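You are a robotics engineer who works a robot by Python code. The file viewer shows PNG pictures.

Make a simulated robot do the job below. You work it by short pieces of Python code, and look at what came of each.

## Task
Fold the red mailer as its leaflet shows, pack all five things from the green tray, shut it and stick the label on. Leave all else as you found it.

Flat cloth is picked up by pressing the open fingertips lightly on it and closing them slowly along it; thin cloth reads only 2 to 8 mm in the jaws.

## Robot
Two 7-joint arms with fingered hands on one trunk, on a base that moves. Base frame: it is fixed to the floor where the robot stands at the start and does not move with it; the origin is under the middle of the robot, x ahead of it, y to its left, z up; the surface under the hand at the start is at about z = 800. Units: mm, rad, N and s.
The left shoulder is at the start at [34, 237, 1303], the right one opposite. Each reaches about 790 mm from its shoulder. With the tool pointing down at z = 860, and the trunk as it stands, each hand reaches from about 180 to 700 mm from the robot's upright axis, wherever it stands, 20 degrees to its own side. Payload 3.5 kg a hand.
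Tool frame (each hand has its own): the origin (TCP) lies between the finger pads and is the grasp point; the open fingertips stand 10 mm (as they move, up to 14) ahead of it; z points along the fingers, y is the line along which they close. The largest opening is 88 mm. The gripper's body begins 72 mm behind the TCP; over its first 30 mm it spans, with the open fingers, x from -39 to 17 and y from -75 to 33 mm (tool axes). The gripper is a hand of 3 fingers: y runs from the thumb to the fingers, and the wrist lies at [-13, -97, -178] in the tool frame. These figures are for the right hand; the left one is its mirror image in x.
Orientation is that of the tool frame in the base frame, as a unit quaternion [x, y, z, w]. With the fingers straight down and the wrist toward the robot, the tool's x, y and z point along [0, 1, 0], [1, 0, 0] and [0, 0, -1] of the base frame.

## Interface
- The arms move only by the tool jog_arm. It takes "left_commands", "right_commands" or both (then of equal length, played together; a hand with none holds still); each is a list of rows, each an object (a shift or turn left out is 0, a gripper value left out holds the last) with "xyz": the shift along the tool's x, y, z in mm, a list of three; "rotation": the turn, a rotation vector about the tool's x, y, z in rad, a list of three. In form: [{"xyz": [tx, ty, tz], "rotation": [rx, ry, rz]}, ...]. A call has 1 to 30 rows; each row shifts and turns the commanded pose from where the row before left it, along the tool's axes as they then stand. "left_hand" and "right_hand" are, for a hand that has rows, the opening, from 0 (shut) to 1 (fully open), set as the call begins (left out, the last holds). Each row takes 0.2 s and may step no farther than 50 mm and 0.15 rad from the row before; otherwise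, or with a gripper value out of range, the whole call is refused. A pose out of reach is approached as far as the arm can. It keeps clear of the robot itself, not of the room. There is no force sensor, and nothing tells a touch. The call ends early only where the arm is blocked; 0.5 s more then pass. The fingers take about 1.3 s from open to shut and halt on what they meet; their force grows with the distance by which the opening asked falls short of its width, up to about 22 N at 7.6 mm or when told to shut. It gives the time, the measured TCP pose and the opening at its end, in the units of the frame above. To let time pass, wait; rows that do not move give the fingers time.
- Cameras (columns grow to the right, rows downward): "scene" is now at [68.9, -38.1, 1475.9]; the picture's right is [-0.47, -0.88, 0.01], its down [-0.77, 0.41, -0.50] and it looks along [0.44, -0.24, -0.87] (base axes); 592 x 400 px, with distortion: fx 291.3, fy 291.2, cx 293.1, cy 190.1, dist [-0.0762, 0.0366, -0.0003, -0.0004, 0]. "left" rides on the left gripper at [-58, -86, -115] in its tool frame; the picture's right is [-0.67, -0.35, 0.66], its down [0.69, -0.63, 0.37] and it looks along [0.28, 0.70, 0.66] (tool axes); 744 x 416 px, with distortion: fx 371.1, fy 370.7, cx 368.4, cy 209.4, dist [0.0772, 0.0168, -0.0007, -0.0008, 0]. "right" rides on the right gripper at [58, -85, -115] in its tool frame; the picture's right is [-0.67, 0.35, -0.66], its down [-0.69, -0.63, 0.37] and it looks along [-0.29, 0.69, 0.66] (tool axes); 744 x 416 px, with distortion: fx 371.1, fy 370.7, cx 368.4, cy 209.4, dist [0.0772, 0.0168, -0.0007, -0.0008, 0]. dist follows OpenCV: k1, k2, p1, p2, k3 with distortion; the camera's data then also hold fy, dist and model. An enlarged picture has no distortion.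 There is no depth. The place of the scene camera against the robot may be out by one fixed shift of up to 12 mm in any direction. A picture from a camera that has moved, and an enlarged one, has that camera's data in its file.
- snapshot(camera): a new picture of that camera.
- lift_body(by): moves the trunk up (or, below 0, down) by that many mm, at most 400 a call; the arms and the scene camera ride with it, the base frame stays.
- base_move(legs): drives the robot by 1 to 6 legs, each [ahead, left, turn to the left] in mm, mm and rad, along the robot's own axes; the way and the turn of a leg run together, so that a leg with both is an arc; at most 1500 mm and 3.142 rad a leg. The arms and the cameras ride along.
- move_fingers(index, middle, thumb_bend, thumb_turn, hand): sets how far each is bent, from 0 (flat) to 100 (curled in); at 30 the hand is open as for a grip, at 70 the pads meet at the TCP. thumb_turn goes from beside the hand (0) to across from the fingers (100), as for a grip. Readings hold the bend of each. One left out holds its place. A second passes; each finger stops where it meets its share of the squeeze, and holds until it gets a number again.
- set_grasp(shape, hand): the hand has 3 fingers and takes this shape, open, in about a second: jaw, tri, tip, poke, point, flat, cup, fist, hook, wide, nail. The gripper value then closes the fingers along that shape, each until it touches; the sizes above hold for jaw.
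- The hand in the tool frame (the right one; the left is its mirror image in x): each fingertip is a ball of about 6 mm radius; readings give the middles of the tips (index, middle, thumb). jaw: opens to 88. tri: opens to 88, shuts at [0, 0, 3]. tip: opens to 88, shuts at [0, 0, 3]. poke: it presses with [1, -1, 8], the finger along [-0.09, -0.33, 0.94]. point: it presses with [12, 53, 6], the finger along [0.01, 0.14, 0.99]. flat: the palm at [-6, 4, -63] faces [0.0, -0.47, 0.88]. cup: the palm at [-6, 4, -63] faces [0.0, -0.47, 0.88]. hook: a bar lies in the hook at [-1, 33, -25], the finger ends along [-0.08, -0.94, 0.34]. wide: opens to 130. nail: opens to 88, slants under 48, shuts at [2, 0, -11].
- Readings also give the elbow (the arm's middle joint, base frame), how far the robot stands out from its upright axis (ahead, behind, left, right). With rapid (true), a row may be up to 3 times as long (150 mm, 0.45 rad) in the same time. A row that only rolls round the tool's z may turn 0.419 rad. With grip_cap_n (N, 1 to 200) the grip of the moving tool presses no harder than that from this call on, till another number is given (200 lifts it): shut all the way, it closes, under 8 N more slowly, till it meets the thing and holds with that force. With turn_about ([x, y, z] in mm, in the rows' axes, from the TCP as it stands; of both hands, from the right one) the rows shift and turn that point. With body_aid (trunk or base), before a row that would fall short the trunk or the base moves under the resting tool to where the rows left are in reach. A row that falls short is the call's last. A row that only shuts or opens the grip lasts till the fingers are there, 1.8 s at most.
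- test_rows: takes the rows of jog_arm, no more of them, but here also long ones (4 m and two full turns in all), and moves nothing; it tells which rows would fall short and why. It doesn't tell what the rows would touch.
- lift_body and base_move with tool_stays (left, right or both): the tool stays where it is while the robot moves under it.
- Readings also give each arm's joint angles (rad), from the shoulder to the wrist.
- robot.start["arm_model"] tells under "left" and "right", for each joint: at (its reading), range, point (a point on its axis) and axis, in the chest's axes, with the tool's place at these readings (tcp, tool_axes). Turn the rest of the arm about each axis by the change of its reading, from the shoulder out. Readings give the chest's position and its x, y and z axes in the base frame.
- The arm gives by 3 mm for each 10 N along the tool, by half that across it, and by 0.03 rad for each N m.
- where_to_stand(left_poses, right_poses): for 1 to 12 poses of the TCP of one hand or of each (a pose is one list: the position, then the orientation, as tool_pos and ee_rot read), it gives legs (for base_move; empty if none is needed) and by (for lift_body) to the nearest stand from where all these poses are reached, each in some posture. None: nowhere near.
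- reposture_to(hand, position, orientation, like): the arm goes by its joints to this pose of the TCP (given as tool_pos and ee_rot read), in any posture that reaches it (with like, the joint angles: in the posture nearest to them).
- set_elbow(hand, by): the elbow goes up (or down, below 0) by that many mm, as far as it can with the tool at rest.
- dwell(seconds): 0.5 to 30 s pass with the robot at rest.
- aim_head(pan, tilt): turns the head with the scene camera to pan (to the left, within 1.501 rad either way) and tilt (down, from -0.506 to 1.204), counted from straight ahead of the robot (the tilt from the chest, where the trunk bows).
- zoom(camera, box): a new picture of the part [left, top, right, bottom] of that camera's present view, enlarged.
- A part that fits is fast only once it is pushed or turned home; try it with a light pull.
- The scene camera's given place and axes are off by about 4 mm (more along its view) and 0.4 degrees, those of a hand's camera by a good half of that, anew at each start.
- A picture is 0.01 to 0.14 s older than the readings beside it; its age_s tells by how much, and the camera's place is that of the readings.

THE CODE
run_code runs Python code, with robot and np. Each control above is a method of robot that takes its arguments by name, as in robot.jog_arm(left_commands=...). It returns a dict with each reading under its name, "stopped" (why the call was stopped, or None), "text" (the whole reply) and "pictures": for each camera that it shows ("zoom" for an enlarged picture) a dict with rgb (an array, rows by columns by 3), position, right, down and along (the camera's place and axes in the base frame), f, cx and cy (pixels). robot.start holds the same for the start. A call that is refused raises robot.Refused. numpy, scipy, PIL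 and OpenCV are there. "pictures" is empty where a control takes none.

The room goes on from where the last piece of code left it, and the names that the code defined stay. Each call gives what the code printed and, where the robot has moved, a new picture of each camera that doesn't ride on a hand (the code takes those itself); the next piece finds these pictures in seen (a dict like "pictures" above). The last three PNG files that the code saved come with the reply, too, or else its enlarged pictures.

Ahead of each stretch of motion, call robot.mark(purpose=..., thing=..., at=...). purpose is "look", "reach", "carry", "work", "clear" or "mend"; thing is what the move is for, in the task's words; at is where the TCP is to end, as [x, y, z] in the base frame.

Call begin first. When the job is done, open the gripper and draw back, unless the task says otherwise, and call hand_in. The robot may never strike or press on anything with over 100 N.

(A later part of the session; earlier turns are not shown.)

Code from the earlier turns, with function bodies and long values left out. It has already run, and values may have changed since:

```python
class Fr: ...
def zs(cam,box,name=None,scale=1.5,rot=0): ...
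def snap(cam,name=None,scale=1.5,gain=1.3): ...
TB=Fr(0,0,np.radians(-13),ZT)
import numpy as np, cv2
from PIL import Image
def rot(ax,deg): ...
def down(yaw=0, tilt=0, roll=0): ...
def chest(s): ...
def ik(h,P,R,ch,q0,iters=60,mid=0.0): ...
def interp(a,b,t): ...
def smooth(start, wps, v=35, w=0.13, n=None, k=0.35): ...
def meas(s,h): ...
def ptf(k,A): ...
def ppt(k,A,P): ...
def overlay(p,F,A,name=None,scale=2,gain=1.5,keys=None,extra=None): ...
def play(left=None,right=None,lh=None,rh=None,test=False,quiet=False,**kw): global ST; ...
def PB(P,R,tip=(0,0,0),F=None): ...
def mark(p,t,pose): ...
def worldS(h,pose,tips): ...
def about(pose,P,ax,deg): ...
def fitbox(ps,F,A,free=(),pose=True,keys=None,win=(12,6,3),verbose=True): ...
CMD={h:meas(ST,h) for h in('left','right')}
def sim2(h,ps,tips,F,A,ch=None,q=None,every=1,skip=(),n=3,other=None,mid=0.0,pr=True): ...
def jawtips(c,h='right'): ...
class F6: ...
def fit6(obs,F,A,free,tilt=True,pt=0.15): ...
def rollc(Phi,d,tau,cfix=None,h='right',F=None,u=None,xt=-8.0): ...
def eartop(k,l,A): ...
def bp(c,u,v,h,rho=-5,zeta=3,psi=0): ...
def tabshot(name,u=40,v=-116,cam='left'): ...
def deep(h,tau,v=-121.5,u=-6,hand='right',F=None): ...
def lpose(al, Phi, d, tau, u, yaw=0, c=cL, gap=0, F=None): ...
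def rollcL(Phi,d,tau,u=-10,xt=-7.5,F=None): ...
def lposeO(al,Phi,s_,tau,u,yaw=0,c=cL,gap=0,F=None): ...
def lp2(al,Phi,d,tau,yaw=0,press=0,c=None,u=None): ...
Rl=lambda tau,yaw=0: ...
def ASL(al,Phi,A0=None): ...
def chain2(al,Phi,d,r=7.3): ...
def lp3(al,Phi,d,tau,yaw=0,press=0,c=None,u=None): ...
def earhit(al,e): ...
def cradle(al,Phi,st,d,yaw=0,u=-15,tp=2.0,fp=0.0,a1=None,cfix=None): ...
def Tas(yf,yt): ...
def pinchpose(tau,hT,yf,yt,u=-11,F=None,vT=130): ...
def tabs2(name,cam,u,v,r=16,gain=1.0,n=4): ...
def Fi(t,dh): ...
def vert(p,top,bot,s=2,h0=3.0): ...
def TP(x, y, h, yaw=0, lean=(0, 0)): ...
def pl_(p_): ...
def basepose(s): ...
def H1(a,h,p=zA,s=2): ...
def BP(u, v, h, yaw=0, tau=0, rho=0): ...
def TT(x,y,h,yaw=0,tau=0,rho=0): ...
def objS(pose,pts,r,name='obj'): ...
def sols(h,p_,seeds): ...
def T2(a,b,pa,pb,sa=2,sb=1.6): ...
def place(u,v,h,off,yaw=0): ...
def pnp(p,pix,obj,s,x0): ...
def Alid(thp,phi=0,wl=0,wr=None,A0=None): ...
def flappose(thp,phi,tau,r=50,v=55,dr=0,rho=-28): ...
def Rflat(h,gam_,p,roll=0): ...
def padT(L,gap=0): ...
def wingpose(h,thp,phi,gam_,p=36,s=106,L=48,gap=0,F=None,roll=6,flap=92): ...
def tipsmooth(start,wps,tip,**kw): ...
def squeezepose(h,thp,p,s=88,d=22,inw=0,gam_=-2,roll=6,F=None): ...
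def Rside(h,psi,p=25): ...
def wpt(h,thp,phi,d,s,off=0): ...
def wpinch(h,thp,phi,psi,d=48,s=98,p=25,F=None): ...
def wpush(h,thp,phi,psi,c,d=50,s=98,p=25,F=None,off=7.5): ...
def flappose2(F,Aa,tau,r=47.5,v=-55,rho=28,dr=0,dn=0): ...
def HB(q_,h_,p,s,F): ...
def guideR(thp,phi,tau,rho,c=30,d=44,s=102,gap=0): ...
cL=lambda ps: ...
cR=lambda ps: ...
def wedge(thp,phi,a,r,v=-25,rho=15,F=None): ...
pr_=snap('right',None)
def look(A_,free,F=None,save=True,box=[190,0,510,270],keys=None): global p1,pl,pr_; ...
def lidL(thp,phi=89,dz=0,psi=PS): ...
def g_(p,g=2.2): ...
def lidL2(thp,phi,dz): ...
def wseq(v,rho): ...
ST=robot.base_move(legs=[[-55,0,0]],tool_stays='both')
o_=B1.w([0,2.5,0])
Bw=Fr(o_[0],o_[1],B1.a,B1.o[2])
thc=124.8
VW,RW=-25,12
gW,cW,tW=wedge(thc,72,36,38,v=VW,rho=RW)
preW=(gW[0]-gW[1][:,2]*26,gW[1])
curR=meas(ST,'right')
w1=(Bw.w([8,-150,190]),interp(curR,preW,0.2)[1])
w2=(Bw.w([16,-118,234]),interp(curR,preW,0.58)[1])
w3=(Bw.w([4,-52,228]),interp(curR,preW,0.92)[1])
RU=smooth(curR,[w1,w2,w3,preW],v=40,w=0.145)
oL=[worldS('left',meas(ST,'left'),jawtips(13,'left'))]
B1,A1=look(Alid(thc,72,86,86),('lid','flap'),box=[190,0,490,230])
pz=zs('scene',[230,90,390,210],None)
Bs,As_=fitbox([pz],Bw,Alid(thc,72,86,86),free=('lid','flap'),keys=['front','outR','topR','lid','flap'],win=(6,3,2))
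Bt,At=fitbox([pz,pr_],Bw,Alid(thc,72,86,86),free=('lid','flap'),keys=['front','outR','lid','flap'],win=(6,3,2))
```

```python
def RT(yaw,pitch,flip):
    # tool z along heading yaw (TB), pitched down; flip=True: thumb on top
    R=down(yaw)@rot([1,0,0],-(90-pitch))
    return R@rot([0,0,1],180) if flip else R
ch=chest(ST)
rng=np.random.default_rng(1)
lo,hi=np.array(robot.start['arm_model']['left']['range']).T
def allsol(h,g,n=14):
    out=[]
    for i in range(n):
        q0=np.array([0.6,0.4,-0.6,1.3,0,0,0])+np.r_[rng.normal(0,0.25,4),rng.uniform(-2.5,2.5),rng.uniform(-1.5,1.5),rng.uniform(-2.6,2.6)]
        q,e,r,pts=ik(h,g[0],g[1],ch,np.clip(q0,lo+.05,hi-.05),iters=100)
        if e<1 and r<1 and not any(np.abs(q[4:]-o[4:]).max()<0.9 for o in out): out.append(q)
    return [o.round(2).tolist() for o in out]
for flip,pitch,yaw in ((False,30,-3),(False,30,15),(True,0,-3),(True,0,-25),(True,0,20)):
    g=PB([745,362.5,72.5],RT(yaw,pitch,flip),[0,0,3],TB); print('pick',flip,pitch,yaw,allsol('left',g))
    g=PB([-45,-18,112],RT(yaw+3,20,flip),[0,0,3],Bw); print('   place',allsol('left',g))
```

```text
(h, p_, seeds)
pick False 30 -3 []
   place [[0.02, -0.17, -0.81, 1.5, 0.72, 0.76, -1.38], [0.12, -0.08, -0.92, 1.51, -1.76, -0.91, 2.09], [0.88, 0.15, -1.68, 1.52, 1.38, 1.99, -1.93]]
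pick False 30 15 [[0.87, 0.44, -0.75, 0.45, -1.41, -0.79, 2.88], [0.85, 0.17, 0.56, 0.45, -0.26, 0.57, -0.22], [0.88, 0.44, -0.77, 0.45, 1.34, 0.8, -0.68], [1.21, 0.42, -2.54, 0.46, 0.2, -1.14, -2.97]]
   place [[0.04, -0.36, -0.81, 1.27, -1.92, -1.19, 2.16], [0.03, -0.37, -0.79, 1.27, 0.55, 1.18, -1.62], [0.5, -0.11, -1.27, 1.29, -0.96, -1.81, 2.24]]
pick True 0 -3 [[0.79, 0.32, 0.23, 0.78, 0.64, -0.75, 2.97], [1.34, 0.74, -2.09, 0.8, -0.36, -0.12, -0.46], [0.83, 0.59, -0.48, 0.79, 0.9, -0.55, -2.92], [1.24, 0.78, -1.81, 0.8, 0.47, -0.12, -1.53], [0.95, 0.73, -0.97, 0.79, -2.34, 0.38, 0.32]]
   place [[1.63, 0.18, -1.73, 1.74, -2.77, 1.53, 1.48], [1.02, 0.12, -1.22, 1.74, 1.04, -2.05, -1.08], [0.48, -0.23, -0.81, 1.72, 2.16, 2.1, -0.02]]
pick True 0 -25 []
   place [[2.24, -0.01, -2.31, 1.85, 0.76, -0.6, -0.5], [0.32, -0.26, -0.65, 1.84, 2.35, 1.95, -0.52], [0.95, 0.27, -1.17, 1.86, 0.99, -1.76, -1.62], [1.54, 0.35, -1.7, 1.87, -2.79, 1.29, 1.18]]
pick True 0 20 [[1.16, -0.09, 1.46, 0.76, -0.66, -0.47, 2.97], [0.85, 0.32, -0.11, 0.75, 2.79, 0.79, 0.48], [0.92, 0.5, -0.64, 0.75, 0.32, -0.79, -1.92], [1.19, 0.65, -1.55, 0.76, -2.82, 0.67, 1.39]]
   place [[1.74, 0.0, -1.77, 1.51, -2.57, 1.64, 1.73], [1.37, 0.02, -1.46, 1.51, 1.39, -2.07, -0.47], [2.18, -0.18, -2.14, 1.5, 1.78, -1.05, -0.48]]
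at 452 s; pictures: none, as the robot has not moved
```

```python
for dx,dz in ((0,0),(0,-60),(40,0),(55,0)):
    c_=(ch[0]+TB.R@np.array([dx,0,dz]),ch[1])
    for pitch,yaw in ((30,-20),(30,-3),(30,10),(38,-3),(38,10)):
        o=[]
        for g,sd in ((PB([745,362.5,72.5],RT(yaw,pitch,False),[0,0,3],TB),[0.8,0.3,-0.5,0.8,-1.4,-0.8,2.6]),(PB([-45,-18,112],RT(yaw+3,20,False),[0,0,3],Bw),[0.12,-0.08,-0.92,1.51,-1.76,-0.91,2.09]),(PB([745,362.5,72.5],RT(yaw,pitch,False),[0,0,3],TB),[0.8,0.3,-0.5,0.8,1.4,0.8,-0.6])):
            q,e,r,pts=ik('left',g[0],g[1],c_,np.array(sd),iters=100); o.append('%s e%.0f'%(q.round(1).tolist(),e))
        print((dx,dz),(pitch,yaw),*o)
```

```text
(0, 0) (30, -20) [0.6, 0.8, -0.7, 0.9, -1.7, -0.4, 3.0] e106 [0.2, 0.1, -1.0, 1.6, -1.7, -0.7, 2.2] e0 [1.0, 0.5, -1.4, 0.1, 0.6, 1.1, 0.4] e43
(0, 0) (30, -3) [0.7, 0.6, -0.7, 0.7, -1.7, -0.5, 3.0] e31 [0.1, -0.1, -0.9, 1.5, -1.8, -0.9, 2.1] e0 [1.0, 0.4, -1.3, 0.1, 1.0, 0.9, 0.1] e8
(0, 0) (30, 10) [0.8, 0.5, -0.7, 0.5, -1.6, -0.7, 3.0] e2 [0.1, -0.3, -0.9, 1.4, -1.8, -1.1, 2.1] e0 [0.9, 0.5, -0.7, 0.4, 1.1, 0.7, -0.5] e0
(0, 0) (38, -3) [0.9, 0.7, -1.0, 0.7, -1.4, -0.5, 3.0] e16 [0.1, -0.1, -0.9, 1.5, -1.8, -0.9, 2.1] e0 [0.9, 0.6, -1.0, 0.5, 1.0, 0.5, -0.0] e0
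(0, 0) (38, 10) [0.8, 0.5, -0.6, 0.7, -1.4, -0.5, 2.6] e0 [0.1, -0.3, -0.9, 1.4, -1.8, -1.1, 2.1] e0 [0.8, 0.5, -0.5, 0.7, 1.4, 0.5, -0.8] e0
(0, -60) (30, -20) [0.7, 0.9, -0.7, 1.0, -1.6, -0.4, 3.0] e88 [0.2, 0.1, -0.9, 1.8, -1.5, -0.5, 1.8] e0 [1.1, 0.6, -1.4, 0.1, 0.6, 1.1, 0.5] e6
(0, -60) (30, -3) [0.8, 0.8, -0.9, 0.9, -1.5, -0.6, 3.0] e7 [0.1, -0.1, -0.9, 1.7, -1.7, -0.8, 1.8] e0 [0.8, 0.7, -0.8, 0.8, 1.1, 0.5, -0.3] e0
(0, -60) (30, 10) [0.7, 0.6, -0.5, 0.9, -1.4, -0.5, 2.5] e0 [0.0, -0.3, -0.9, 1.6, -1.7, -1.0, 1.9] e0 [0.7, 0.6, -0.5, 0.9, 1.5, 0.5, -0.9] e0
(0, -60) (38, -3) [0.8, 0.7, -0.6, 0.9, -1.7, -0.3, 2.8] e0 [0.1, -0.1, -0.9, 1.7, -1.7, -0.8, 1.8] e0 [0.8, 0.7, -0.6, 0.9, 1.3, 0.3, -0.4] e0
(0, -60) (38, 10) [0.7, 0.6, -0.4, 1.0, -0.9, -0.4, 1.9] e0 [0.0, -0.3, -0.9, 1.6, -1.7, -1.0, 1.9] e0 [0.7, 0.6, -0.4, 1.0, 2.0, 0.4, -1.5] e0
(40, 0) (30, -20) [0.5, 0.9, -0.7, 1.0, -1.7, -0.5, 3.0] e108 [0.1, 0.2, -1.0, 1.7, -1.8, -0.7, 2.1] e0 [0.9, 0.5, -1.3, 0.1, 0.6, 1.1, 0.4] e4
(40, 0) (30, -3) [0.7, 0.8, -0.9, 0.9, -1.4, -0.7, 3.0] e19 [0.0, -0.1, -1.0, 1.6, -1.8, -0.9, 2.1] e0 [0.7, 0.7, -0.8, 0.8, 1.0, 0.7, -0.3] e0
(40, 0) (30, 10) [0.6, 0.6, -0.6, 0.9, -1.5, -0.7, 2.7] e0 [-0.0, -0.2, -1.0, 1.4, -1.8, -1.2, 2.1] e0 [0.6, 0.6, -0.5, 0.9, 1.3, 0.7, -0.8] e0
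(40, 0) (38, -3) [0.7, 0.7, -0.7, 0.9, -1.7, -0.4, 2.9] e0 [0.0, -0.1, -1.0, 1.6, -1.8, -0.9, 2.1] e0 [0.7, 0.7, -0.7, 0.9, 1.3, 0.4, -0.4] e0
(40, 0) (38, 10) [0.6, 0.6, -0.4, 1.0, -1.2, -0.5, 2.2] e0 [-0.0, -0.2, -1.0, 1.4, -1.8, -1.2, 2.1] e0 [0.6, 0.5, -0.4, 1.0, 1.7, 0.4, -1.2] e0
(55, 0) (30, -20) [0.5, 0.9, -0.7, 1.1, -1.7, -0.5, 3.0] e99 [0.1, 0.2, -1.0, 1.7, -1.8, -0.7, 2.1] e0 [0.8, 0.7, -1.2, 0.5, 0.6, 1.0, 0.2] e0
(55, 0) (30, -3) [0.7, 0.8, -0.9, 1.0, -1.4, -0.7, 3.0] e14 [-0.0, -0.1, -1.0, 1.6, -1.8, -1.0, 2.1] e0 [0.6, 0.7, -0.8, 0.9, 1.1, 0.7, -0.4] e0
(55, 0) (30, 10) [0.6, 0.6, -0.5, 1.0, -1.4, -0.7, 2.6] e0 [-0.1, -0.2, -1.0, 1.5, -1.8, -1.2, 2.1] e0 [0.6, 0.6, -0.5, 1.0, 1.3, 0.7, -0.9] e0
(55, 0) (38, -3) [0.6, 0.7, -0.7, 1.0, -1.6, -0.4, 2.8] e0 [-0.0, -0.1, -1.0, 1.6, -1.8, -1.0, 2.1] e0 [0.6, 0.7, -0.7, 1.0, 1.3, 0.4, -0.5] e0
(55, 0) (38, 10) [0.5, 0.6, -0.4, 1.1, -1.1, -0.5, 2.1] e0 [-0.1, -0.2, -1.0, 1.5, -1.8, -1.2, 2.1] e0 [0.5, 0.6, -0.4, 1.1, 1.7, 0.5, -1.3] e0
at 452 s; pictures: none, as the robot has not moved
```

```python
o_=Bw.w([-1,-1,0]); Bw=Fr(o_[0],o_[1],Bw.a,Bw.o[2]); B=Bw; thc=124.5
def wedge(thp,phi,a,r,v=VW,rho=RW,F=None,zt=2.9):
    F=F or Bw; Aa=Alid(thp,phi)
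    Pf=ppt('lid',Aa,[[300.5-a,v,-7.5]])[0]; Pt=ppt('flap',Aa,[[300.5+r,v,-7.5]])[0]
    y=Pf-Pt; c=np.linalg.norm(y); y/=c; tau=np.degrees(np.arctan2(y[2],y[0]))
    return PB((Pf+Pt)/2,down(0)@rot([1,0,0],-tau)@rot([0,1,0],rho),[0,0,zt],F),c,tau
bRr=np.array([-0.4,0.7,0.7])
gW,cW,tW=wedge(thc,74,37.5,39); print(cW,tW)
mark('reach','lid and tuck flap of the red mailer',gW)
play(right=cR([interp(meas(ST,'right'),gW,0.65),gW]),quiet=True)
mL=meas(ST,'left'); relax=(CMD['left'][0]+np.array([0,0,4.5]),CMD['left'][1])
mark('clear','left lid wing of the red mailer',relax)
play(left=[relax]*3,lh=(36-13)/131)
B1,A1=look(Alid(thc,74,86,86),('lid','flap'),box=[190,0,490,230],keys=['front','outR','lid','flap'])
print(Bw.l(B1.o), 86.4+A1['lid'])
```

```text
70.1287299256327 -17.757530213097088
left B [-11.8 115.4 131.3] err [ 0.  -0.5  2.5] rot [-0.1  0.1 -0.1] w 15.0 bend [64.0, 65.0, 62.0, 100.0]
    tips [[-3.7, 126.3, 137.1], [-8.5, 127.9, 121.8], [-14.9, 101.5, 129.0]] tool [[-6.1, 13.1, 3.1], [10.0, 12.1, 3.4], [0.8, -14.4, 1.1]] 
    q [0.349, 0.162, -0.885, 1.845, -0.48, -1.606, 2.99] elb [154. 258. 116.]
right B [ -9.8 -26.2 186.2] err [-0.2 -1.3  0.6] rot [ 0.4  0.2 -0.1] w 57.1 bend [44.0, 44.0, 44.0, 99.0]
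    tips [[22.7, -21.4, 174.0], [21.9, -33.7, 170.6], [-44.8, -24.9, 195.1]] tool [[4.3, 34.6, 2.6], [-8.5, 34.9, 3.4], [0.8, -36.1, 2.6]] 
    q [1.264, 0.986, -1.133, 2.018, 1.628, -1.648, 2.115] elb [ 307. -417.  383.]
fit n 347 med 1.26 TB [484.1 -88.6] ang -11.55 {'lid': np.float64(37.0), 'flap': np.float64(74.3)}
[-2.567  0.608  0.   ] 123.38178131830671
at 454 s; pictures: scene, a.png, b.png, c.png
```

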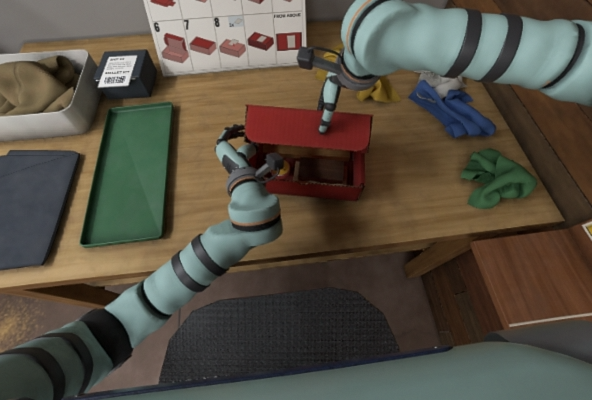

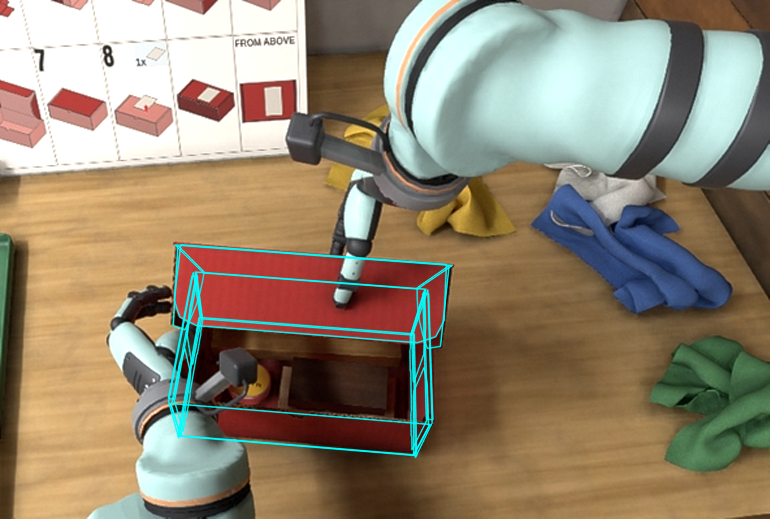

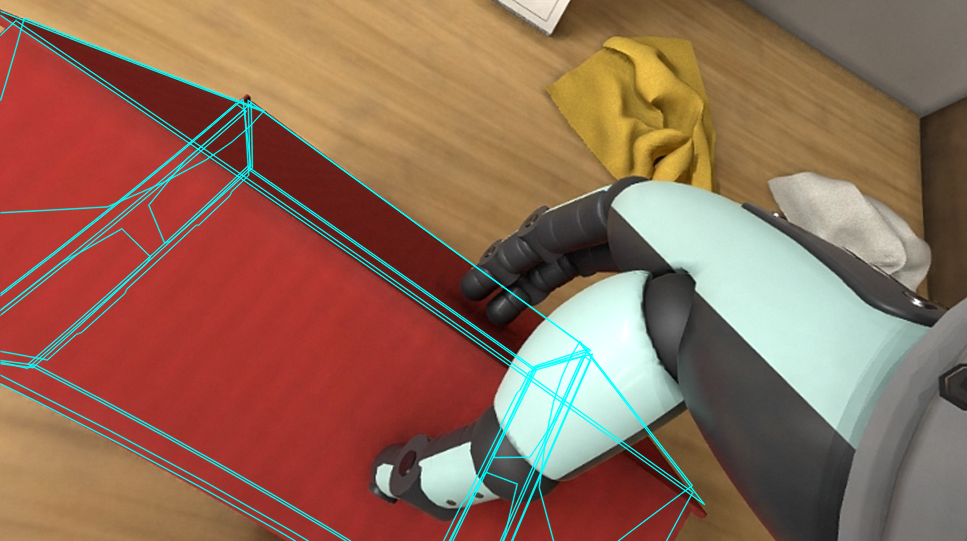

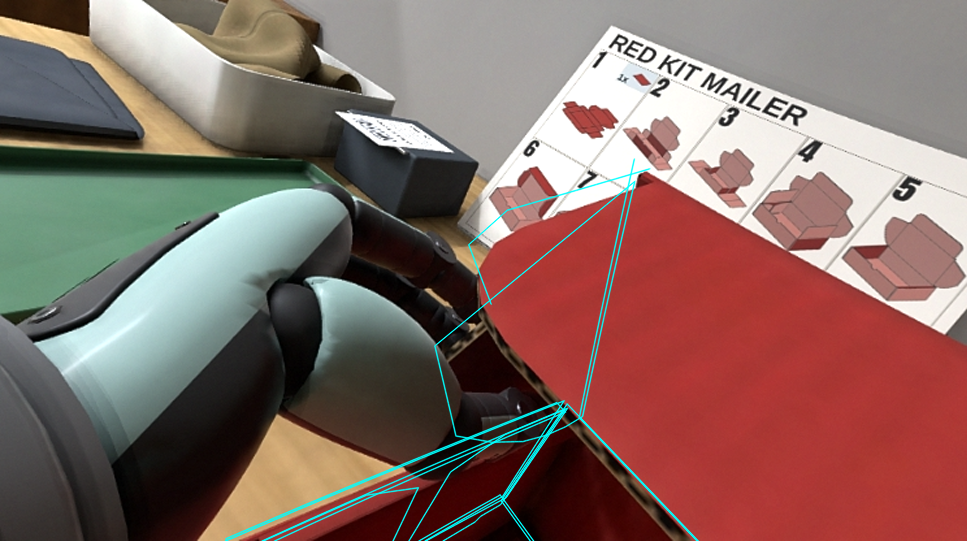

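```python
CMD['left']=meas(ST,'left'); curL=CMD['left']
waitL=PB([560,215,165],RT(6,36,False),[0,0,3],TB)
w1=(curL[0]+Bw.R@np.array([-50,2,-3]),curL[1])
w2=(Bw.w([-70,165,135]),interp(curL,waitL,0.12)[1])
w3=(Bw.w([-35,235,152]),interp(curL,waitL,0.55)[1])
LO=smooth(curL,[w1,w2,w3,waitL],v=38,w=0.145)
print(len(LO),[Bw.l(p[0]).round(0).tolist() for p in LO])
oR=worldS('right',meas(ST,'right'),jawtips(70))
qL,oL=sim2('left',LO,jawtips(32,'left'),Bw,Alid(thc,76,86,86),other=oR,n=3)
play(left=LO,test=True)
```

```text
12 [[-33.0, 116.0, 130.0], [-64.0, 130.0, 130.0], [-67.0, 162.0, 135.0], [-61.0, 183.0, 139.0], [-53.0, 200.0, 143.0], [-44.0, 216.0, 147.0], [-36.0, 234.0, 151.0], [-27.0, 251.0, 155.0], [-17.0, 269.0, 158.0], [-8.0, 287.0, 162.0], [1.0, 305.0, 165.0], [5.0, 313.0, 167.0]]
0 [ 0.29  0.16 -0.9   1.89 -0.52 -1.6   2.97] e0/0 elb [133. 262. 111.] wr [280.  22. 169.] [('wingL:indexT', 4), ('wingL:middleT', 7), ('wingL:thumbT', 9)] ('cam', 'thumb2', 103)
1 [ 0.22  0.23 -0.93  2.   -0.54 -1.63  2.94] e0/0 elb [112. 284. 108.] wr [253.  41. 169.] [('wingL:thumbT', 18), ('wingL:indexT', 20), ('wingL:thumb2', 25)] ('cam', 'thumbT', 134)
2 [ 0.22  0.34 -0.91  2.08 -0.5  -1.63  2.84] e0/0 elb [115. 317. 116.] wr [256.  73. 172.] [('wingL:thumbT', 34), ('wingL:thumb2', 38), ('wingL:indexT', 51)] ('cam', 'cam', 148)
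3 [ 0.26  0.42 -0.9   2.1  -0.46 -1.63  2.75] e0/0 elb [128. 338. 125.] wr [266.  91. 175.] [('wingL:thumbT', 49), ('wingL:thumb2', 50), ('topL:thumbT', 64)] ('cam', 'thumbT', 151)
4 [ 0.3   0.49 -0.9   2.1  -0.42 -1.63  2.65] e0/0 elb [142. 355. 136.] wr [278. 106. 178.] [('wingL:thumb2', 63), ('wingL:thumbT', 64), ('flap:thumb1', 75)] ('cam', 'thumbT', 152)
5 [ 0.35  0.55 -0.9   2.1  -0.39 -1.63  2.56] e0/0 elb [155. 372. 148.] wr [289. 120. 181.] [('wingL:thumb2', 78), ('flap:cam', 81), ('wingL:thumbT', 81)] ('cam', 'thumbT', 154)
6 [ 0.39  0.62 -0.91  2.1  -0.36 -1.61  2.47] e0/0 elb [168. 389. 163.] wr [301. 135. 183.] [('flap:cam', 76), ('wingL:thumb2', 93), ('wingL:thumb1', 94)] ('cam', 'thumbT', 159)
7 [ 0.44  0.7  -0.92  2.08 -0.33 -1.59  2.39] e0/0 elb [180. 405. 180.] wr [313. 151. 185.] [('flap:cam', 73), ('wingL:cam', 99), ('wingL:thumb1', 107)] ('cam', 'thumbT', 167)
8 [ 0.49  0.77 -0.94  2.07 -0.31 -1.56  2.31] e0/0 elb [191. 420. 198.] wr [326. 167. 188.] [('flap:cam', 74), ('wingL:cam', 94), ('outL:cam', 105)] ('cam', 'thumbT', 178)
9 [ 0.54  0.84 -0.97  2.05 -0.3  -1.52  2.24] e0/0 elb [200. 433. 217.] wr [338. 183. 190.] [('flap:cam', 81), ('wingL:cam', 93), ('outL:cam', 102)] ('cam', 'thumbT', 192)
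10 [ 0.6   0.9  -1.01  2.02 -0.3  -1.48  2.16] e0/0 elb [209. 445. 237.] wr [351. 199. 192.] [('flap:cam', 92), ('wingL:cam', 97), ('outL:cam', 103)] ('cam', 'thumbT', 208)
11 [ 0.62  0.93 -1.03  2.01 -0.3  -1.45  2.13] e0/0 elb [212. 449. 246.] wr [357. 206. 193.] [('flap:cam', 98), ('wingL:cam', 101), ('outL:cam', 106)] ('cam', 'thumbT', 216)
every row is in reach
left fingertips at the last pose, as now bent (base frame): [[602.0, 79.0, 975.0], [603.0, 94.0, 973.0], [583.0, 87.0, 949.0]]
at 454 s; pictures: scene
```

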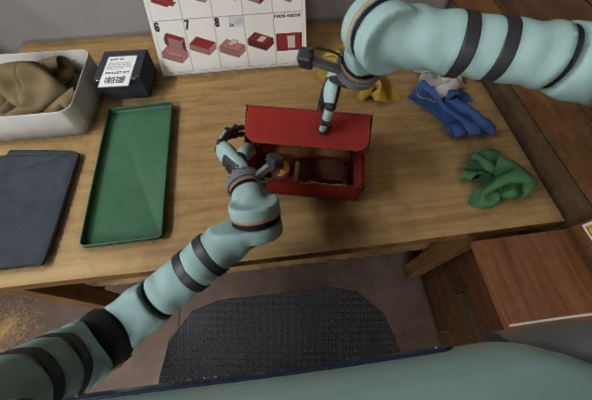

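```python
mark('clear','left hand leaves the red mailer, toward the label',waitL)
play(left=LO[:4],quiet=True)
Wq=[wedge(*a_) for a_ in ((125,82,37.5,39),(126,94,37.5,38.5),(128,106,37.5,38),(130,116,37.5,37.5),(132,122,37.5,37))]
print([(round(w[1],1),round(w[2],1)) for w in Wq])
mark('work','tuck flap of the red mailer (fold it under)',Wq[-1][0])
play(left=LO[4:],right=cR([w[0] for w in Wq]),rh=(47-13)/87)
B1,A1=look(Alid(132,120,87,87),('lid','flap'),box=[190,0,490,230],keys=['front','outR','outL','topL','topR','lid','flap'])
print(Bw.l(B1.o), 86.4+A1['lid'])
```

```text
[(np.float64(67.6), np.float64(-13.2)), (np.float64(62.8), np.float64(-6.3)), (np.float64(57.4), np.float64(1.4)), (np.float64(52.5), np.float64(8.0)), (np.float64(49.2), np.float64(12.5))]
left B [  4.1 313.9 165.3] err [-1.   1.3 -1.5] rot [-0.1 -0.2 -0.1] w 21.5 bend [60.0, 60.0, 60.0, 100.0]
    tips [[17.9, 313.3, 176.7], [12.7, 326.1, 177.6], [-4.6, 311.1, 149.5]] tool [[-4.9, 16.8, 3.9], [8.9, 17.0, 2.5], [0.1, -18.1, 1.9]] 
    q [0.503, 0.862, -0.88, 2.012, -0.377, -1.351, 1.995] elb [193. 444. 222.]
right B [-15.1 -24.3 161.6] err [-1.2  0.6  0.3] rot [ 0.2  0.  -0. ] w 35.9 bend [55.0, 53.0, 53.0, 100.0]
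    tips [[7.5, -19.0, 164.4], [9.7, -33.7, 162.1], [-39.1, -23.4, 154.2]] tool [[4.7, 22.6, 3.2], [-10.2, 24.3, 2.8], [0.4, -25.1, 2.2]] 
    q [1.112, 0.934, -1.274, 2.29, 0.916, -1.861, 2.47] elb [ 302. -418.  335.]
fit n 278 med 0.6 TB [488.4 -88.3] ang -12.66 {'lid': np.float64(45.4), 'flap': np.float64(112.8)}
[1.576 1.794 0.   ] 131.79466065627315
at 459 s; pictures: scene, a.png, b.png, c.png
```

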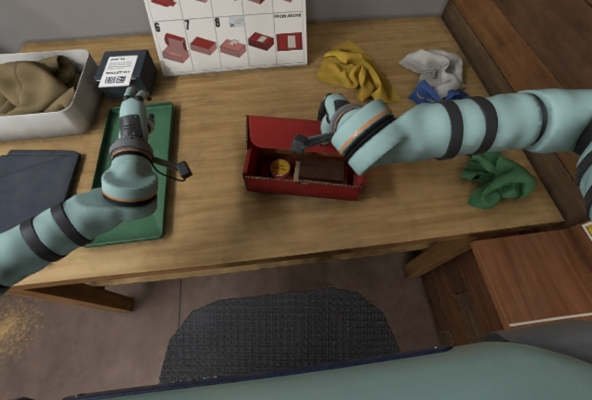

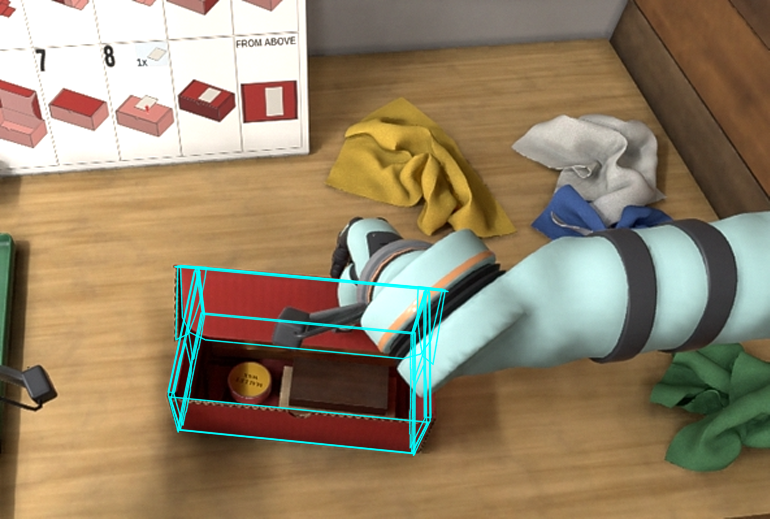

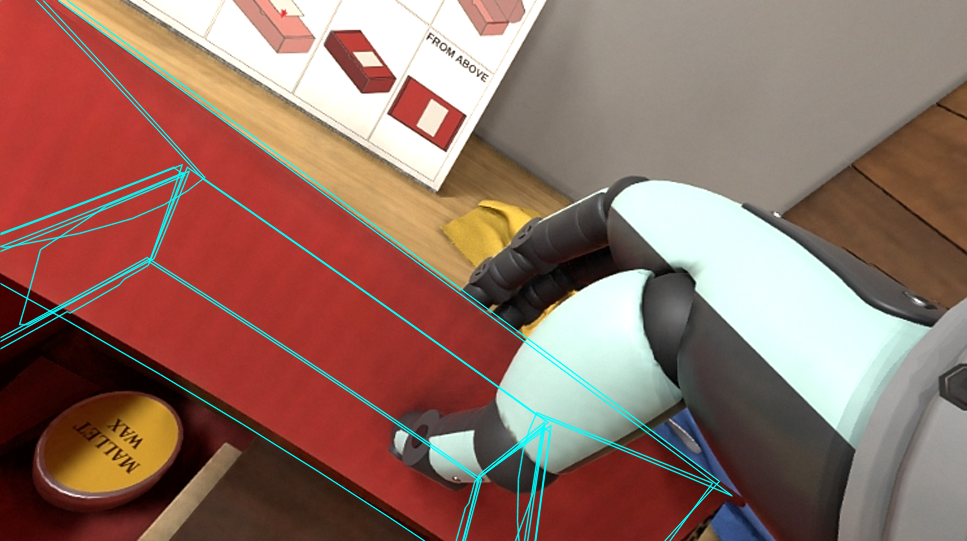

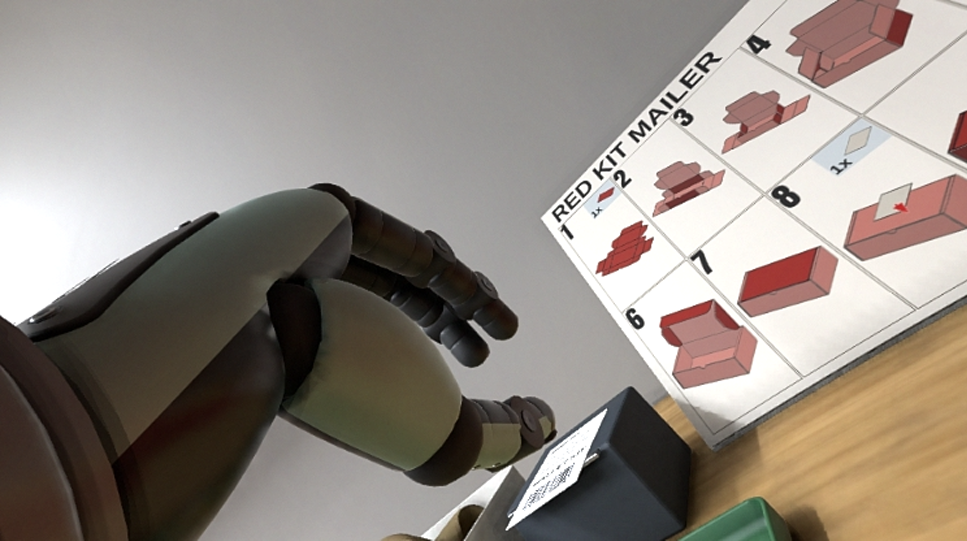

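```python
Bw=B1; B=Bw
mR=meas(ST,'right'); Tn=Bw.l(mR[0]+np.array([[4.7,22.6,3.2],[-10.2,24.3,2.8],[0.4,-25.1,2.2]])@mR[1].T); print(Tn.round(1))
for k,i in (('lid',0),('lid',1),('flap',2)):
    R_,t_=ptf(k,A1); q_=(Tn[i]-t_)@R_; print(k,round(abs(q_[0]-300.5),1),q_[1:].round(1))
hin=Bw.w([81.3,0,74.2]); ax=Bw.R@np.array([0,1,0.])
thc=86.4+A1['lid']
tipF=np.array([-2.8,23.5,3.0])
def lidturn(thp,lag):
    g=about(mR,hin,ax,-(thp-thc)); return about(g,g[0]+g[1]@tipF,ax,lag)
seqA=[(136,0),(142,0.5),(148,1.5),(154,2.5),(159,3.5),(162,4.5)]
seqB=[(165,11),(168,18),(171,25)]
seqC=[(174,32),(177,39),(179.5,46),(181,52)]
PA=[lidturn(*s_) for s_ in seqA+seqB+seqC]
for s_,g in zip(seqA+seqB+seqC,PA):
    T=Bw.l(g[0]+np.array([[-2.8,23.5,3.0],[0.4,-25.1,2.2]])@g[1].T); z=Bw.R.T@g[1][:,2]
    # flap angle that just touches the thumb
    fs=[f for f in np.arange(70,135,0.5) if ((T[1]-ptf('flap',Alid(s_[0],f))[1])@ptf('flap',Alid(s_[0],f))[0])[2]<=-7.5]
    f=fs[0] if fs else np.nan; tip=ppt('flap',Alid(s_[0],f if fs else 90),[[367.8,0,0]])[0]
    print(s_,'F',T[0].round(0)[[0,2]],'T',T[1].round(0)[[0,2]],'tau %.0f'%np.degrees(np.arctan2(z[0],-z[2])),'flap',f,'tip',tip.round(0)[[0,2]])
tipsR=[[4.7,22.6,3.2],[-10.2,24.3,2.8],[0.4,-25.1,2.2]]
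qR,oR=sim2('right',PA,tipsR,Bw,[Alid(s_[0],135,87,87) for s_ in seqA+seqB+seqC],skip=('indexT','middleT'),n=4)
play(right=cR(PA),test=True)
```

```text
[[  6.1 -20.8 164.4]
 [  8.4 -35.4 162.1]
 [-40.5 -25.5 154.2]]
lid 33.1 [-20.8  -4.1]
lid 36.4 [-35.4  -4.3]
flap 38.3 [-25.5  -5.6]
(136, 0) F [  1. 158.] T [-46. 145.] tau 17 flap 116.0 tip [-48. 115.]
(142, 0.5) F [ -7. 149.] T [-53. 132.] tau 22 flap 115.5 tip [-52. 101.]
(148, 1.5) F [-15. 139.] T [-59. 118.] tau 27 flap 115.0 tip [-55.  87.]
(154, 2.5) F [-21. 129.] T [-63. 104.] tau 32 flap 114.0 tip [-56.  73.]
(159, 3.5) F [-25. 120.] T [-65.  92.] tau 36 flap 113.5 tip [-56.  61.]
(162, 4.5) F [-27. 114.] T [-67.  85.] tau 38 flap 113.0 tip [-56.  54.]
(165, 11) F [-29. 108.] T [-70.  82.] tau 35 flap 108.0 tip [-61.  46.]
(168, 18) F [-31. 102.] T [-74.  79.] tau 31 flap 102.0 tip [-66.  38.]
(171, 25) F [-32.  96.] T [-76.  76.] tau 27 flap 95.5 tip [-72.  30.]
(174, 32) F [-33.  90.] T [-79.  73.] tau 23 flap 87.0 tip [-79.  23.]
(177, 39) F [-34.  84.] T [-81.  70.] tau 19 flap 76.0 tip [-89.  18.]
(179.5, 46) F [-34.  79.] T [-82.  69.] tau 14 flap 70.0 tip [-93.  12.]
(181, 52) F [-34.  76.] T [-83.  70.] tau 10 flap 70.0 tip [-91.   8.]
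0 [ 1.07  0.91 -1.32  2.3   0.8  -1.91  2.51] e0/0 elb [ 296. -413.  321.] wr [ 311. -127.  290.] [('lid:index2', 2), ('lid:middle2', 2), ('flap:thumbT', 11), ('flap:thumb2', 15)] 
1 [ 1.02  0.87 -1.38  2.31  0.65 -1.99  2.57] e0/0 elb [ 291. -408.  302.] wr [ 292. -123.  265.] [('lid:index2', 2), ('lid:middle2', 2), ('flap:thumbT', 11), ('flap:thumb2', 15)] 
2 [ 0.97  0.83 -1.44  2.3   0.5  -2.04  2.61] e0/0 elb [ 285. -403.  284.] wr [ 275. -119.  239.] [('lid:index2', 2), ('lid:middle2', 2), ('flap:thumbT', 12), ('flap:thumb2', 15)] 
3 [ 0.93  0.8  -1.5   2.27  0.36 -2.09  2.65] e0/0 elb [ 279. -398.  268.] wr [ 261. -116.  212.] [('lid:index2', 2), ('lid:middle2', 2), ('flap:thumbT', 12), ('flap:thumb2', 15)] 
4 [ 0.9   0.77 -1.56  2.22  0.25 -2.12  2.68] e0/0 elb [ 275. -393.  256.] wr [ 252. -114.  190.] [('lid:index2', 2), ('lid:middle2', 3), ('flap:thumbT', 12), ('flap:thumb2', 15)] 
5 [ 0.88  0.75 -1.59  2.2   0.2  -2.13  2.7 ] e0/0 elb [ 272. -390.  250.] wr [ 247. -113.  177.] [('lid:index2', 2), ('lid:middle2', 3), ('front:thumb2', 10), ('front:thumbT', 11)] 
6 [ 0.89  0.76 -1.57  2.21  0.25 -2.1   2.69] e0/0 elb [ 273. -392.  252.] wr [ 250. -113.  183.] [('lid:middle2', 3), ('lid:index2', 3), ('front:thumb2', 6), ('front:thumbT', 6)] 
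7 [ 0.89  0.77 -1.55  2.23  0.32 -2.07  2.68] e0/0 elb [ 274. -394.  256.] wr [ 254. -114.  191.] [('front:thumbT', 2), ('front:thumb2', 3), ('lid:middle2', 3), ('lid:index2', 4)] 
8 [ 0.9   0.78 -1.52  2.23  0.39 -2.03  2.66] e0/0 elb [ 276. -396.  260.] wr [ 259. -116.  198.] [('front:thumbT', -2), ('front:thumb2', 0), ('lid:middle2', 3), ('lid:index2', 4)] 
9 [ 0.92  0.79 -1.51  2.24  0.45 -1.99  2.64] e0/0 elb [ 278. -398.  265.] wr [ 265. -117.  205.] [('front:thumbT', -4), ('front:thumb2', -2), ('lid:middle2', 3), ('lid:index2', 4)] 
10 [ 0.93  0.81 -1.49  2.24  0.52 -1.94  2.62] e0/0 elb [ 280. -400.  271.] wr [ 273. -119.  211.] [('front:thumbT', -6), ('front:thumb2', -3), ('lid:middle2', 3), ('lid:index2', 5)] 
11 [ 0.95  0.82 -1.47  2.23  0.6  -1.88  2.6 ] e0/0 elb [ 283. -402.  279.] wr [ 283. -121.  219.] [('front:thumbT', -6), ('front:thumb2', -3), ('lid:middle2', 3), ('lid:index2', 5)] 
12 [ 0.98  0.84 -1.45  2.23  0.68 -1.81  2.56] e0/0 elb [ 286. -404.  287.] wr [ 294. -123.  228.] [('front:thumbT', -6), ('front:thumb2', -2), ('lid:middle2', 2), ('lid:index2', 4)] 
every row is in reach
right fingertips at the last pose, as now bent (base frame): [[415.0, -199.0, 876.0], [411.0, -213.0, 873.0], [370.0, -183.0, 868.0]]
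at 459 s; pictures: scene
```

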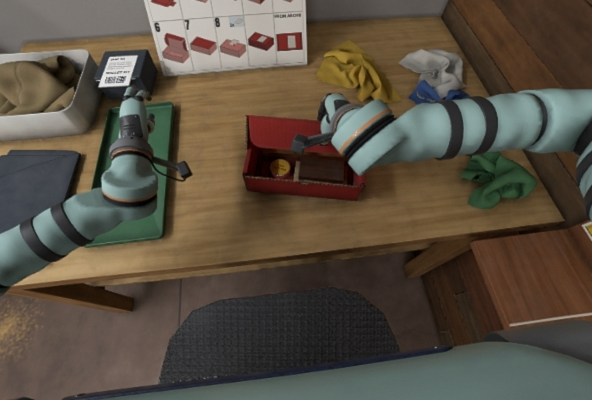

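```python
bRr=np.array([1.2,-0.6,-0.3])*0
dC=CMD['right'][0]-mR[0]
cR=lambda ps:[(p[0]+dC,p[1]) for p in ps]
mark('work','lid of the red mailer (tuck the flap in)',PA[5])
play(right=cR(PA[:6]))
B1,A1=look(Alid(162,113,87,87),('lid',),box=[190,0,490,230],keys=['front','outR','outL','topL','topR','lid'])
print(Bw.l(B1.o), 86.4+A1['lid'])
Image.fromarray(cv2.resize(g_(pr_,1.6),None,fx=1.3,fy=1.3,interpolation=cv2.INTER_CUBIC)).save('c.png')
```

```text
left B [  0.2 312.1 165.3] err [-0.8  1.3 -1.5] rot [-0.  -0.2 -0.1] w 21.5 bend [60.0, 60.0, 60.0, 100.0]
    tips [[14.1, 311.6, 176.7], [8.7, 324.4, 177.6], [-8.4, 309.3, 149.5]] tool [[-4.9, 16.8, 3.9], [8.9, 17.0, 2.5], [0.1, -18.1, 1.9]] 
    q [0.517, 0.873, -0.897, 2.014, -0.367, -1.363, 2.011] elb [192. 445. 222.]
right B [-47.5 -28.  101.5] err [-0.6 -1.2 -0.3] rot [ 0.1  0.1 -0.1] w 37.7 bend [54.0, 51.0, 53.0, 100.0]
    tips [[-28.0, -22.7, 115.3], [-22.9, -37.1, 113.7], [-66.3, -27.4, 83.3]] tool [[4.8, 23.9, 2.3], [-10.2, 26.8, 3.5], [0.2, -26.0, 2.8]] 
    q [0.808, 0.747, -1.504, 2.206, 0.134, -2.082, 2.602] elb [ 260. -395.  234.]
fit n 261 med 1.34 TB [487.9 -89.4] ang -12.61 {'lid': np.float64(68.3)}
[-0.327 -1.178  0.   ] 154.71351956880312
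at 461 s; pictures: scene, a.png, b.png, c.png
```

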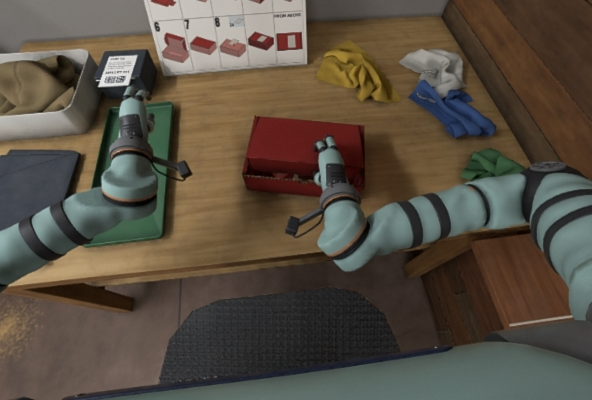

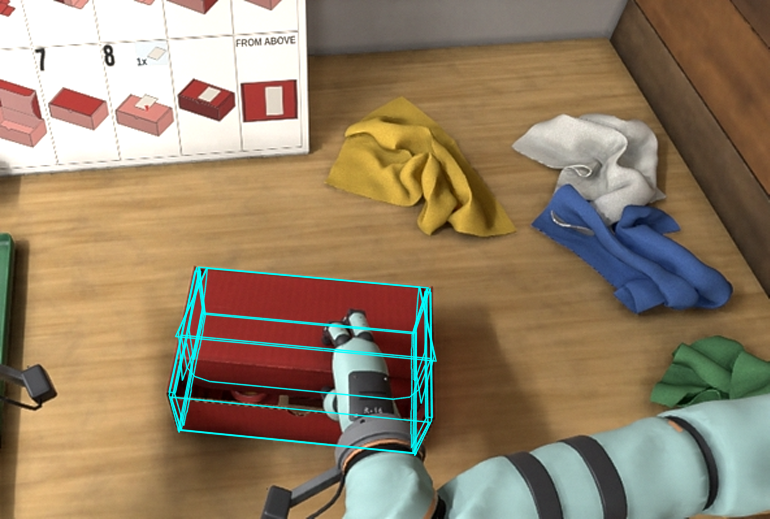

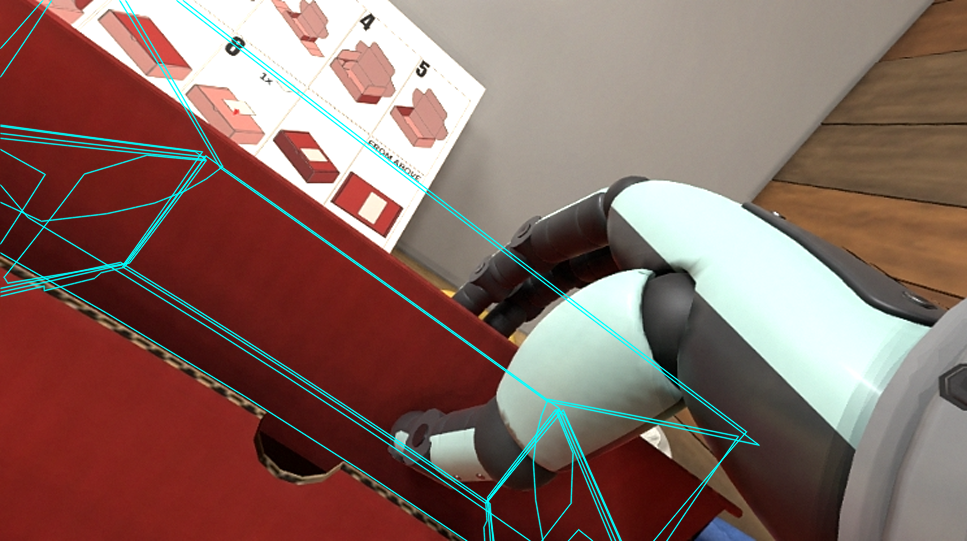

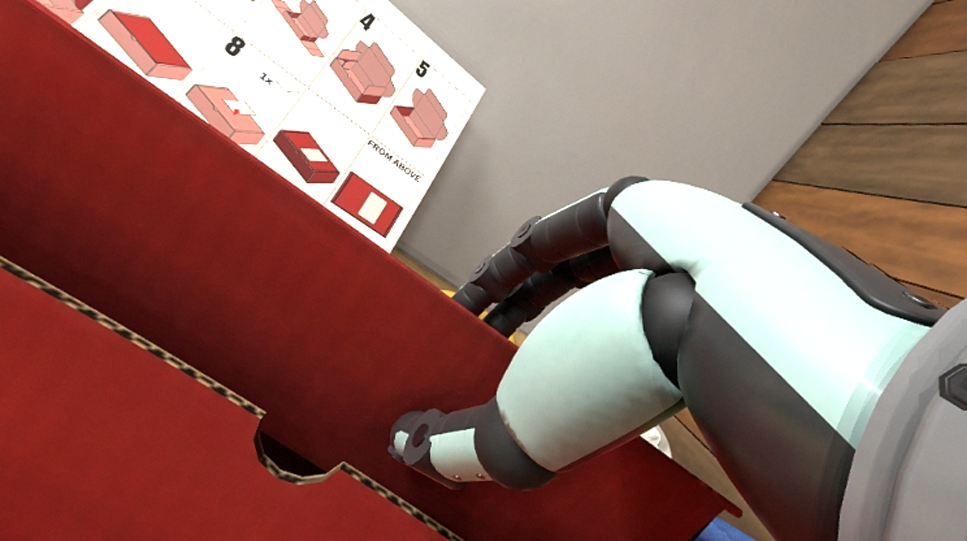

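```python
seqB=[(163,12),(164.5,21),(166,30),(168,39.5),(171,50),(174.5,60),(177.5,67),(179.5,71)]
PBq=[lidturn(*s_) for s_ in seqB]
tipsR=[[4.8,23.9,2.3],[-10.2,26.0,3.3],[0.2,-25.5,2.6]]
for s_,g in zip(seqB,PBq):
    T=Bw.l(g[0]+np.array(tipsR)@g[1].T); z=Bw.R.T@g[1][:,2]
    print(s_,T[:,[0,2]].round(0).tolist(),'tau %.0f'%np.degrees(np.arctan2(z[0],-z[2])))
qR,oR=sim2('right',PBq,tipsR,Bw,[Alid(s_[0]+1.5,135,87,87) for s_ in seqB],skip=('indexT','middleT'),n=3)
play(right=cR(PBq),test=True)
mark('work','lid of the red mailer (press it shut)',PBq[-1])
play(right=cR(PBq[:-1]))
pr_=snap('right'); p1=zs('scene',[220,100,390,220],None); pl=snap('left')
overlay(p1,Bw,Alid(179,85,87,87),'a.png',scale=1.5,keys=['lid','front','topL','topR']); Image.fromarray(cv2.resize(g_(pr_,1.5),None,fx=1.3,fy=1.3,interpolation=cv2.INTER_CUBIC)).save('b.png')
```

```text
(163, 12) [[-29.0, 114.0], [-25.0, 112.0], [-70.0, 87.0]] tau 32
(164.5, 21) [[-30.0, 111.0], [-26.0, 108.0], [-74.0, 90.0]] tau 24
(166, 30) [[-30.0, 109.0], [-27.0, 105.0], [-77.0, 93.0]] tau 17
(168, 39.5) [[-31.0, 105.0], [-28.0, 101.0], [-80.0, 96.0]] tau 9
(171, 50) [[-32.0, 99.0], [-30.0, 95.0], [-81.0, 96.0]] tau 2
(174.5, 60) [[-33.0, 92.0], [-31.0, 87.0], [-82.0, 95.0]] tau -5
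(177.5, 67) [[-33.0, 86.0], [-32.0, 81.0], [-82.0, 92.0]] tau -9
(179.5, 71) [[-34.0, 82.0], [-32.0, 77.0], [-82.0, 90.0]] tau -11
0 [ 0.82  0.77 -1.45  2.24  0.26 -2.04  2.57] e0/0 elb [ 260. -398.  243.] wr [ 255. -115.  197.] [('lid:middle2', 7), ('lid:index2', 8), ('front:thumbT', 9)] 
1 [ 0.84  0.79 -1.38  2.27  0.43 -1.99  2.53] e0/0 elb [ 263. -403.  251.] wr [ 267. -117.  219.] [('lid:middle2', 7), ('lid:index2', 8), ('front:thumbT', 8)] 
2 [ 0.86  0.82 -1.32  2.28  0.6  -1.94  2.49] e0/0 elb [ 268. -407.  261.] wr [ 281. -121.  239.] [('lid:middle2', 6), ('lid:thumb2', 8), ('flap:thumb2', 8)] 
3 [ 0.89  0.84 -1.26  2.27  0.76 -1.88  2.45] e0/0 elb [ 273. -410.  273.] wr [ 298. -124.  255.] [('lid:middle2', 6), ('flap:thumb2', 7), ('lid:thumb2', 7)] 
4 [ 0.92  0.86 -1.22  2.24  0.92 -1.81  2.4 ] e0/0 elb [ 278. -413.  284.] wr [ 318. -129.  267.] [('lid:middle2', 5), ('lid:thumbT', 6), ('flap:thumbT', 6)] 
5 [ 0.95  0.88 -1.2   2.2   1.04 -1.74  2.34] e0/0 elb [ 281. -414.  292.] wr [ 336. -133.  273.] [('lid:middle2', 4), ('flap:thumbT', 8), ('lid:thumbT', 8)] 
6 [ 0.96  0.88 -1.19  2.16  1.11 -1.69  2.29] e0/0 elb [ 282. -415.  295.] wr [ 349. -136.  274.] [('lid:middle2', 4), ('lid:index2', 7), ('front:thumbT', 8)] 
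7 [ 0.96  0.88 -1.18  2.14  1.14 -1.67  2.27] e0/0 elb [ 283. -414.  295.] wr [ 355. -137.  273.] [('lid:middle2', 3), ('front:thumbT', 6), ('lid:index2', 7)] 
every row is in reach
right fingertips at the last pose, as now bent (base frame): [[416.0, -201.0, 878.0], [412.0, -216.0, 875.0], [371.0, -185.0, 886.0]]
left B [  0.2 311.9 165.3] err [-0.8  1.  -1.5] rot [ 0.1 -0.2  0.1] w 21.5 bend [60.0, 60.0, 60.0, 100.0]
    tips [[14.1, 311.4, 176.6], [8.7, 324.1, 177.6], [-8.4, 309.0, 149.5]] tool [[-4.9, 16.8, 3.9], [8.9, 17.0, 2.5], [0.1, -18.1, 1.9]] 
    q [0.515, 0.873, -0.897, 2.014, -0.367, -1.365, 2.011] elb [189. 444. 220.]
right B [-55.6 -25.   90.1] err [-0.   1.8 -0.1] rot [ 0.2 -0.1  0. ] w 32.8 bend [54.0, 55.0, 55.0, 100.0]
    tips [[-33.4, -19.6, 83.8], [-33.4, -33.1, 82.5], [-79.3, -24.7, 90.8]] tool [[4.5, 22.9, 3.9], [-8.9, 23.0, 2.3], [-0.1, -23.5, 2.9]] 
    q [0.946, 0.874, -1.171, 2.166, 1.11, -1.709, 2.293] elb [ 282. -414.  292.]
at 463 s; pictures: scene, a.png, b.png
```

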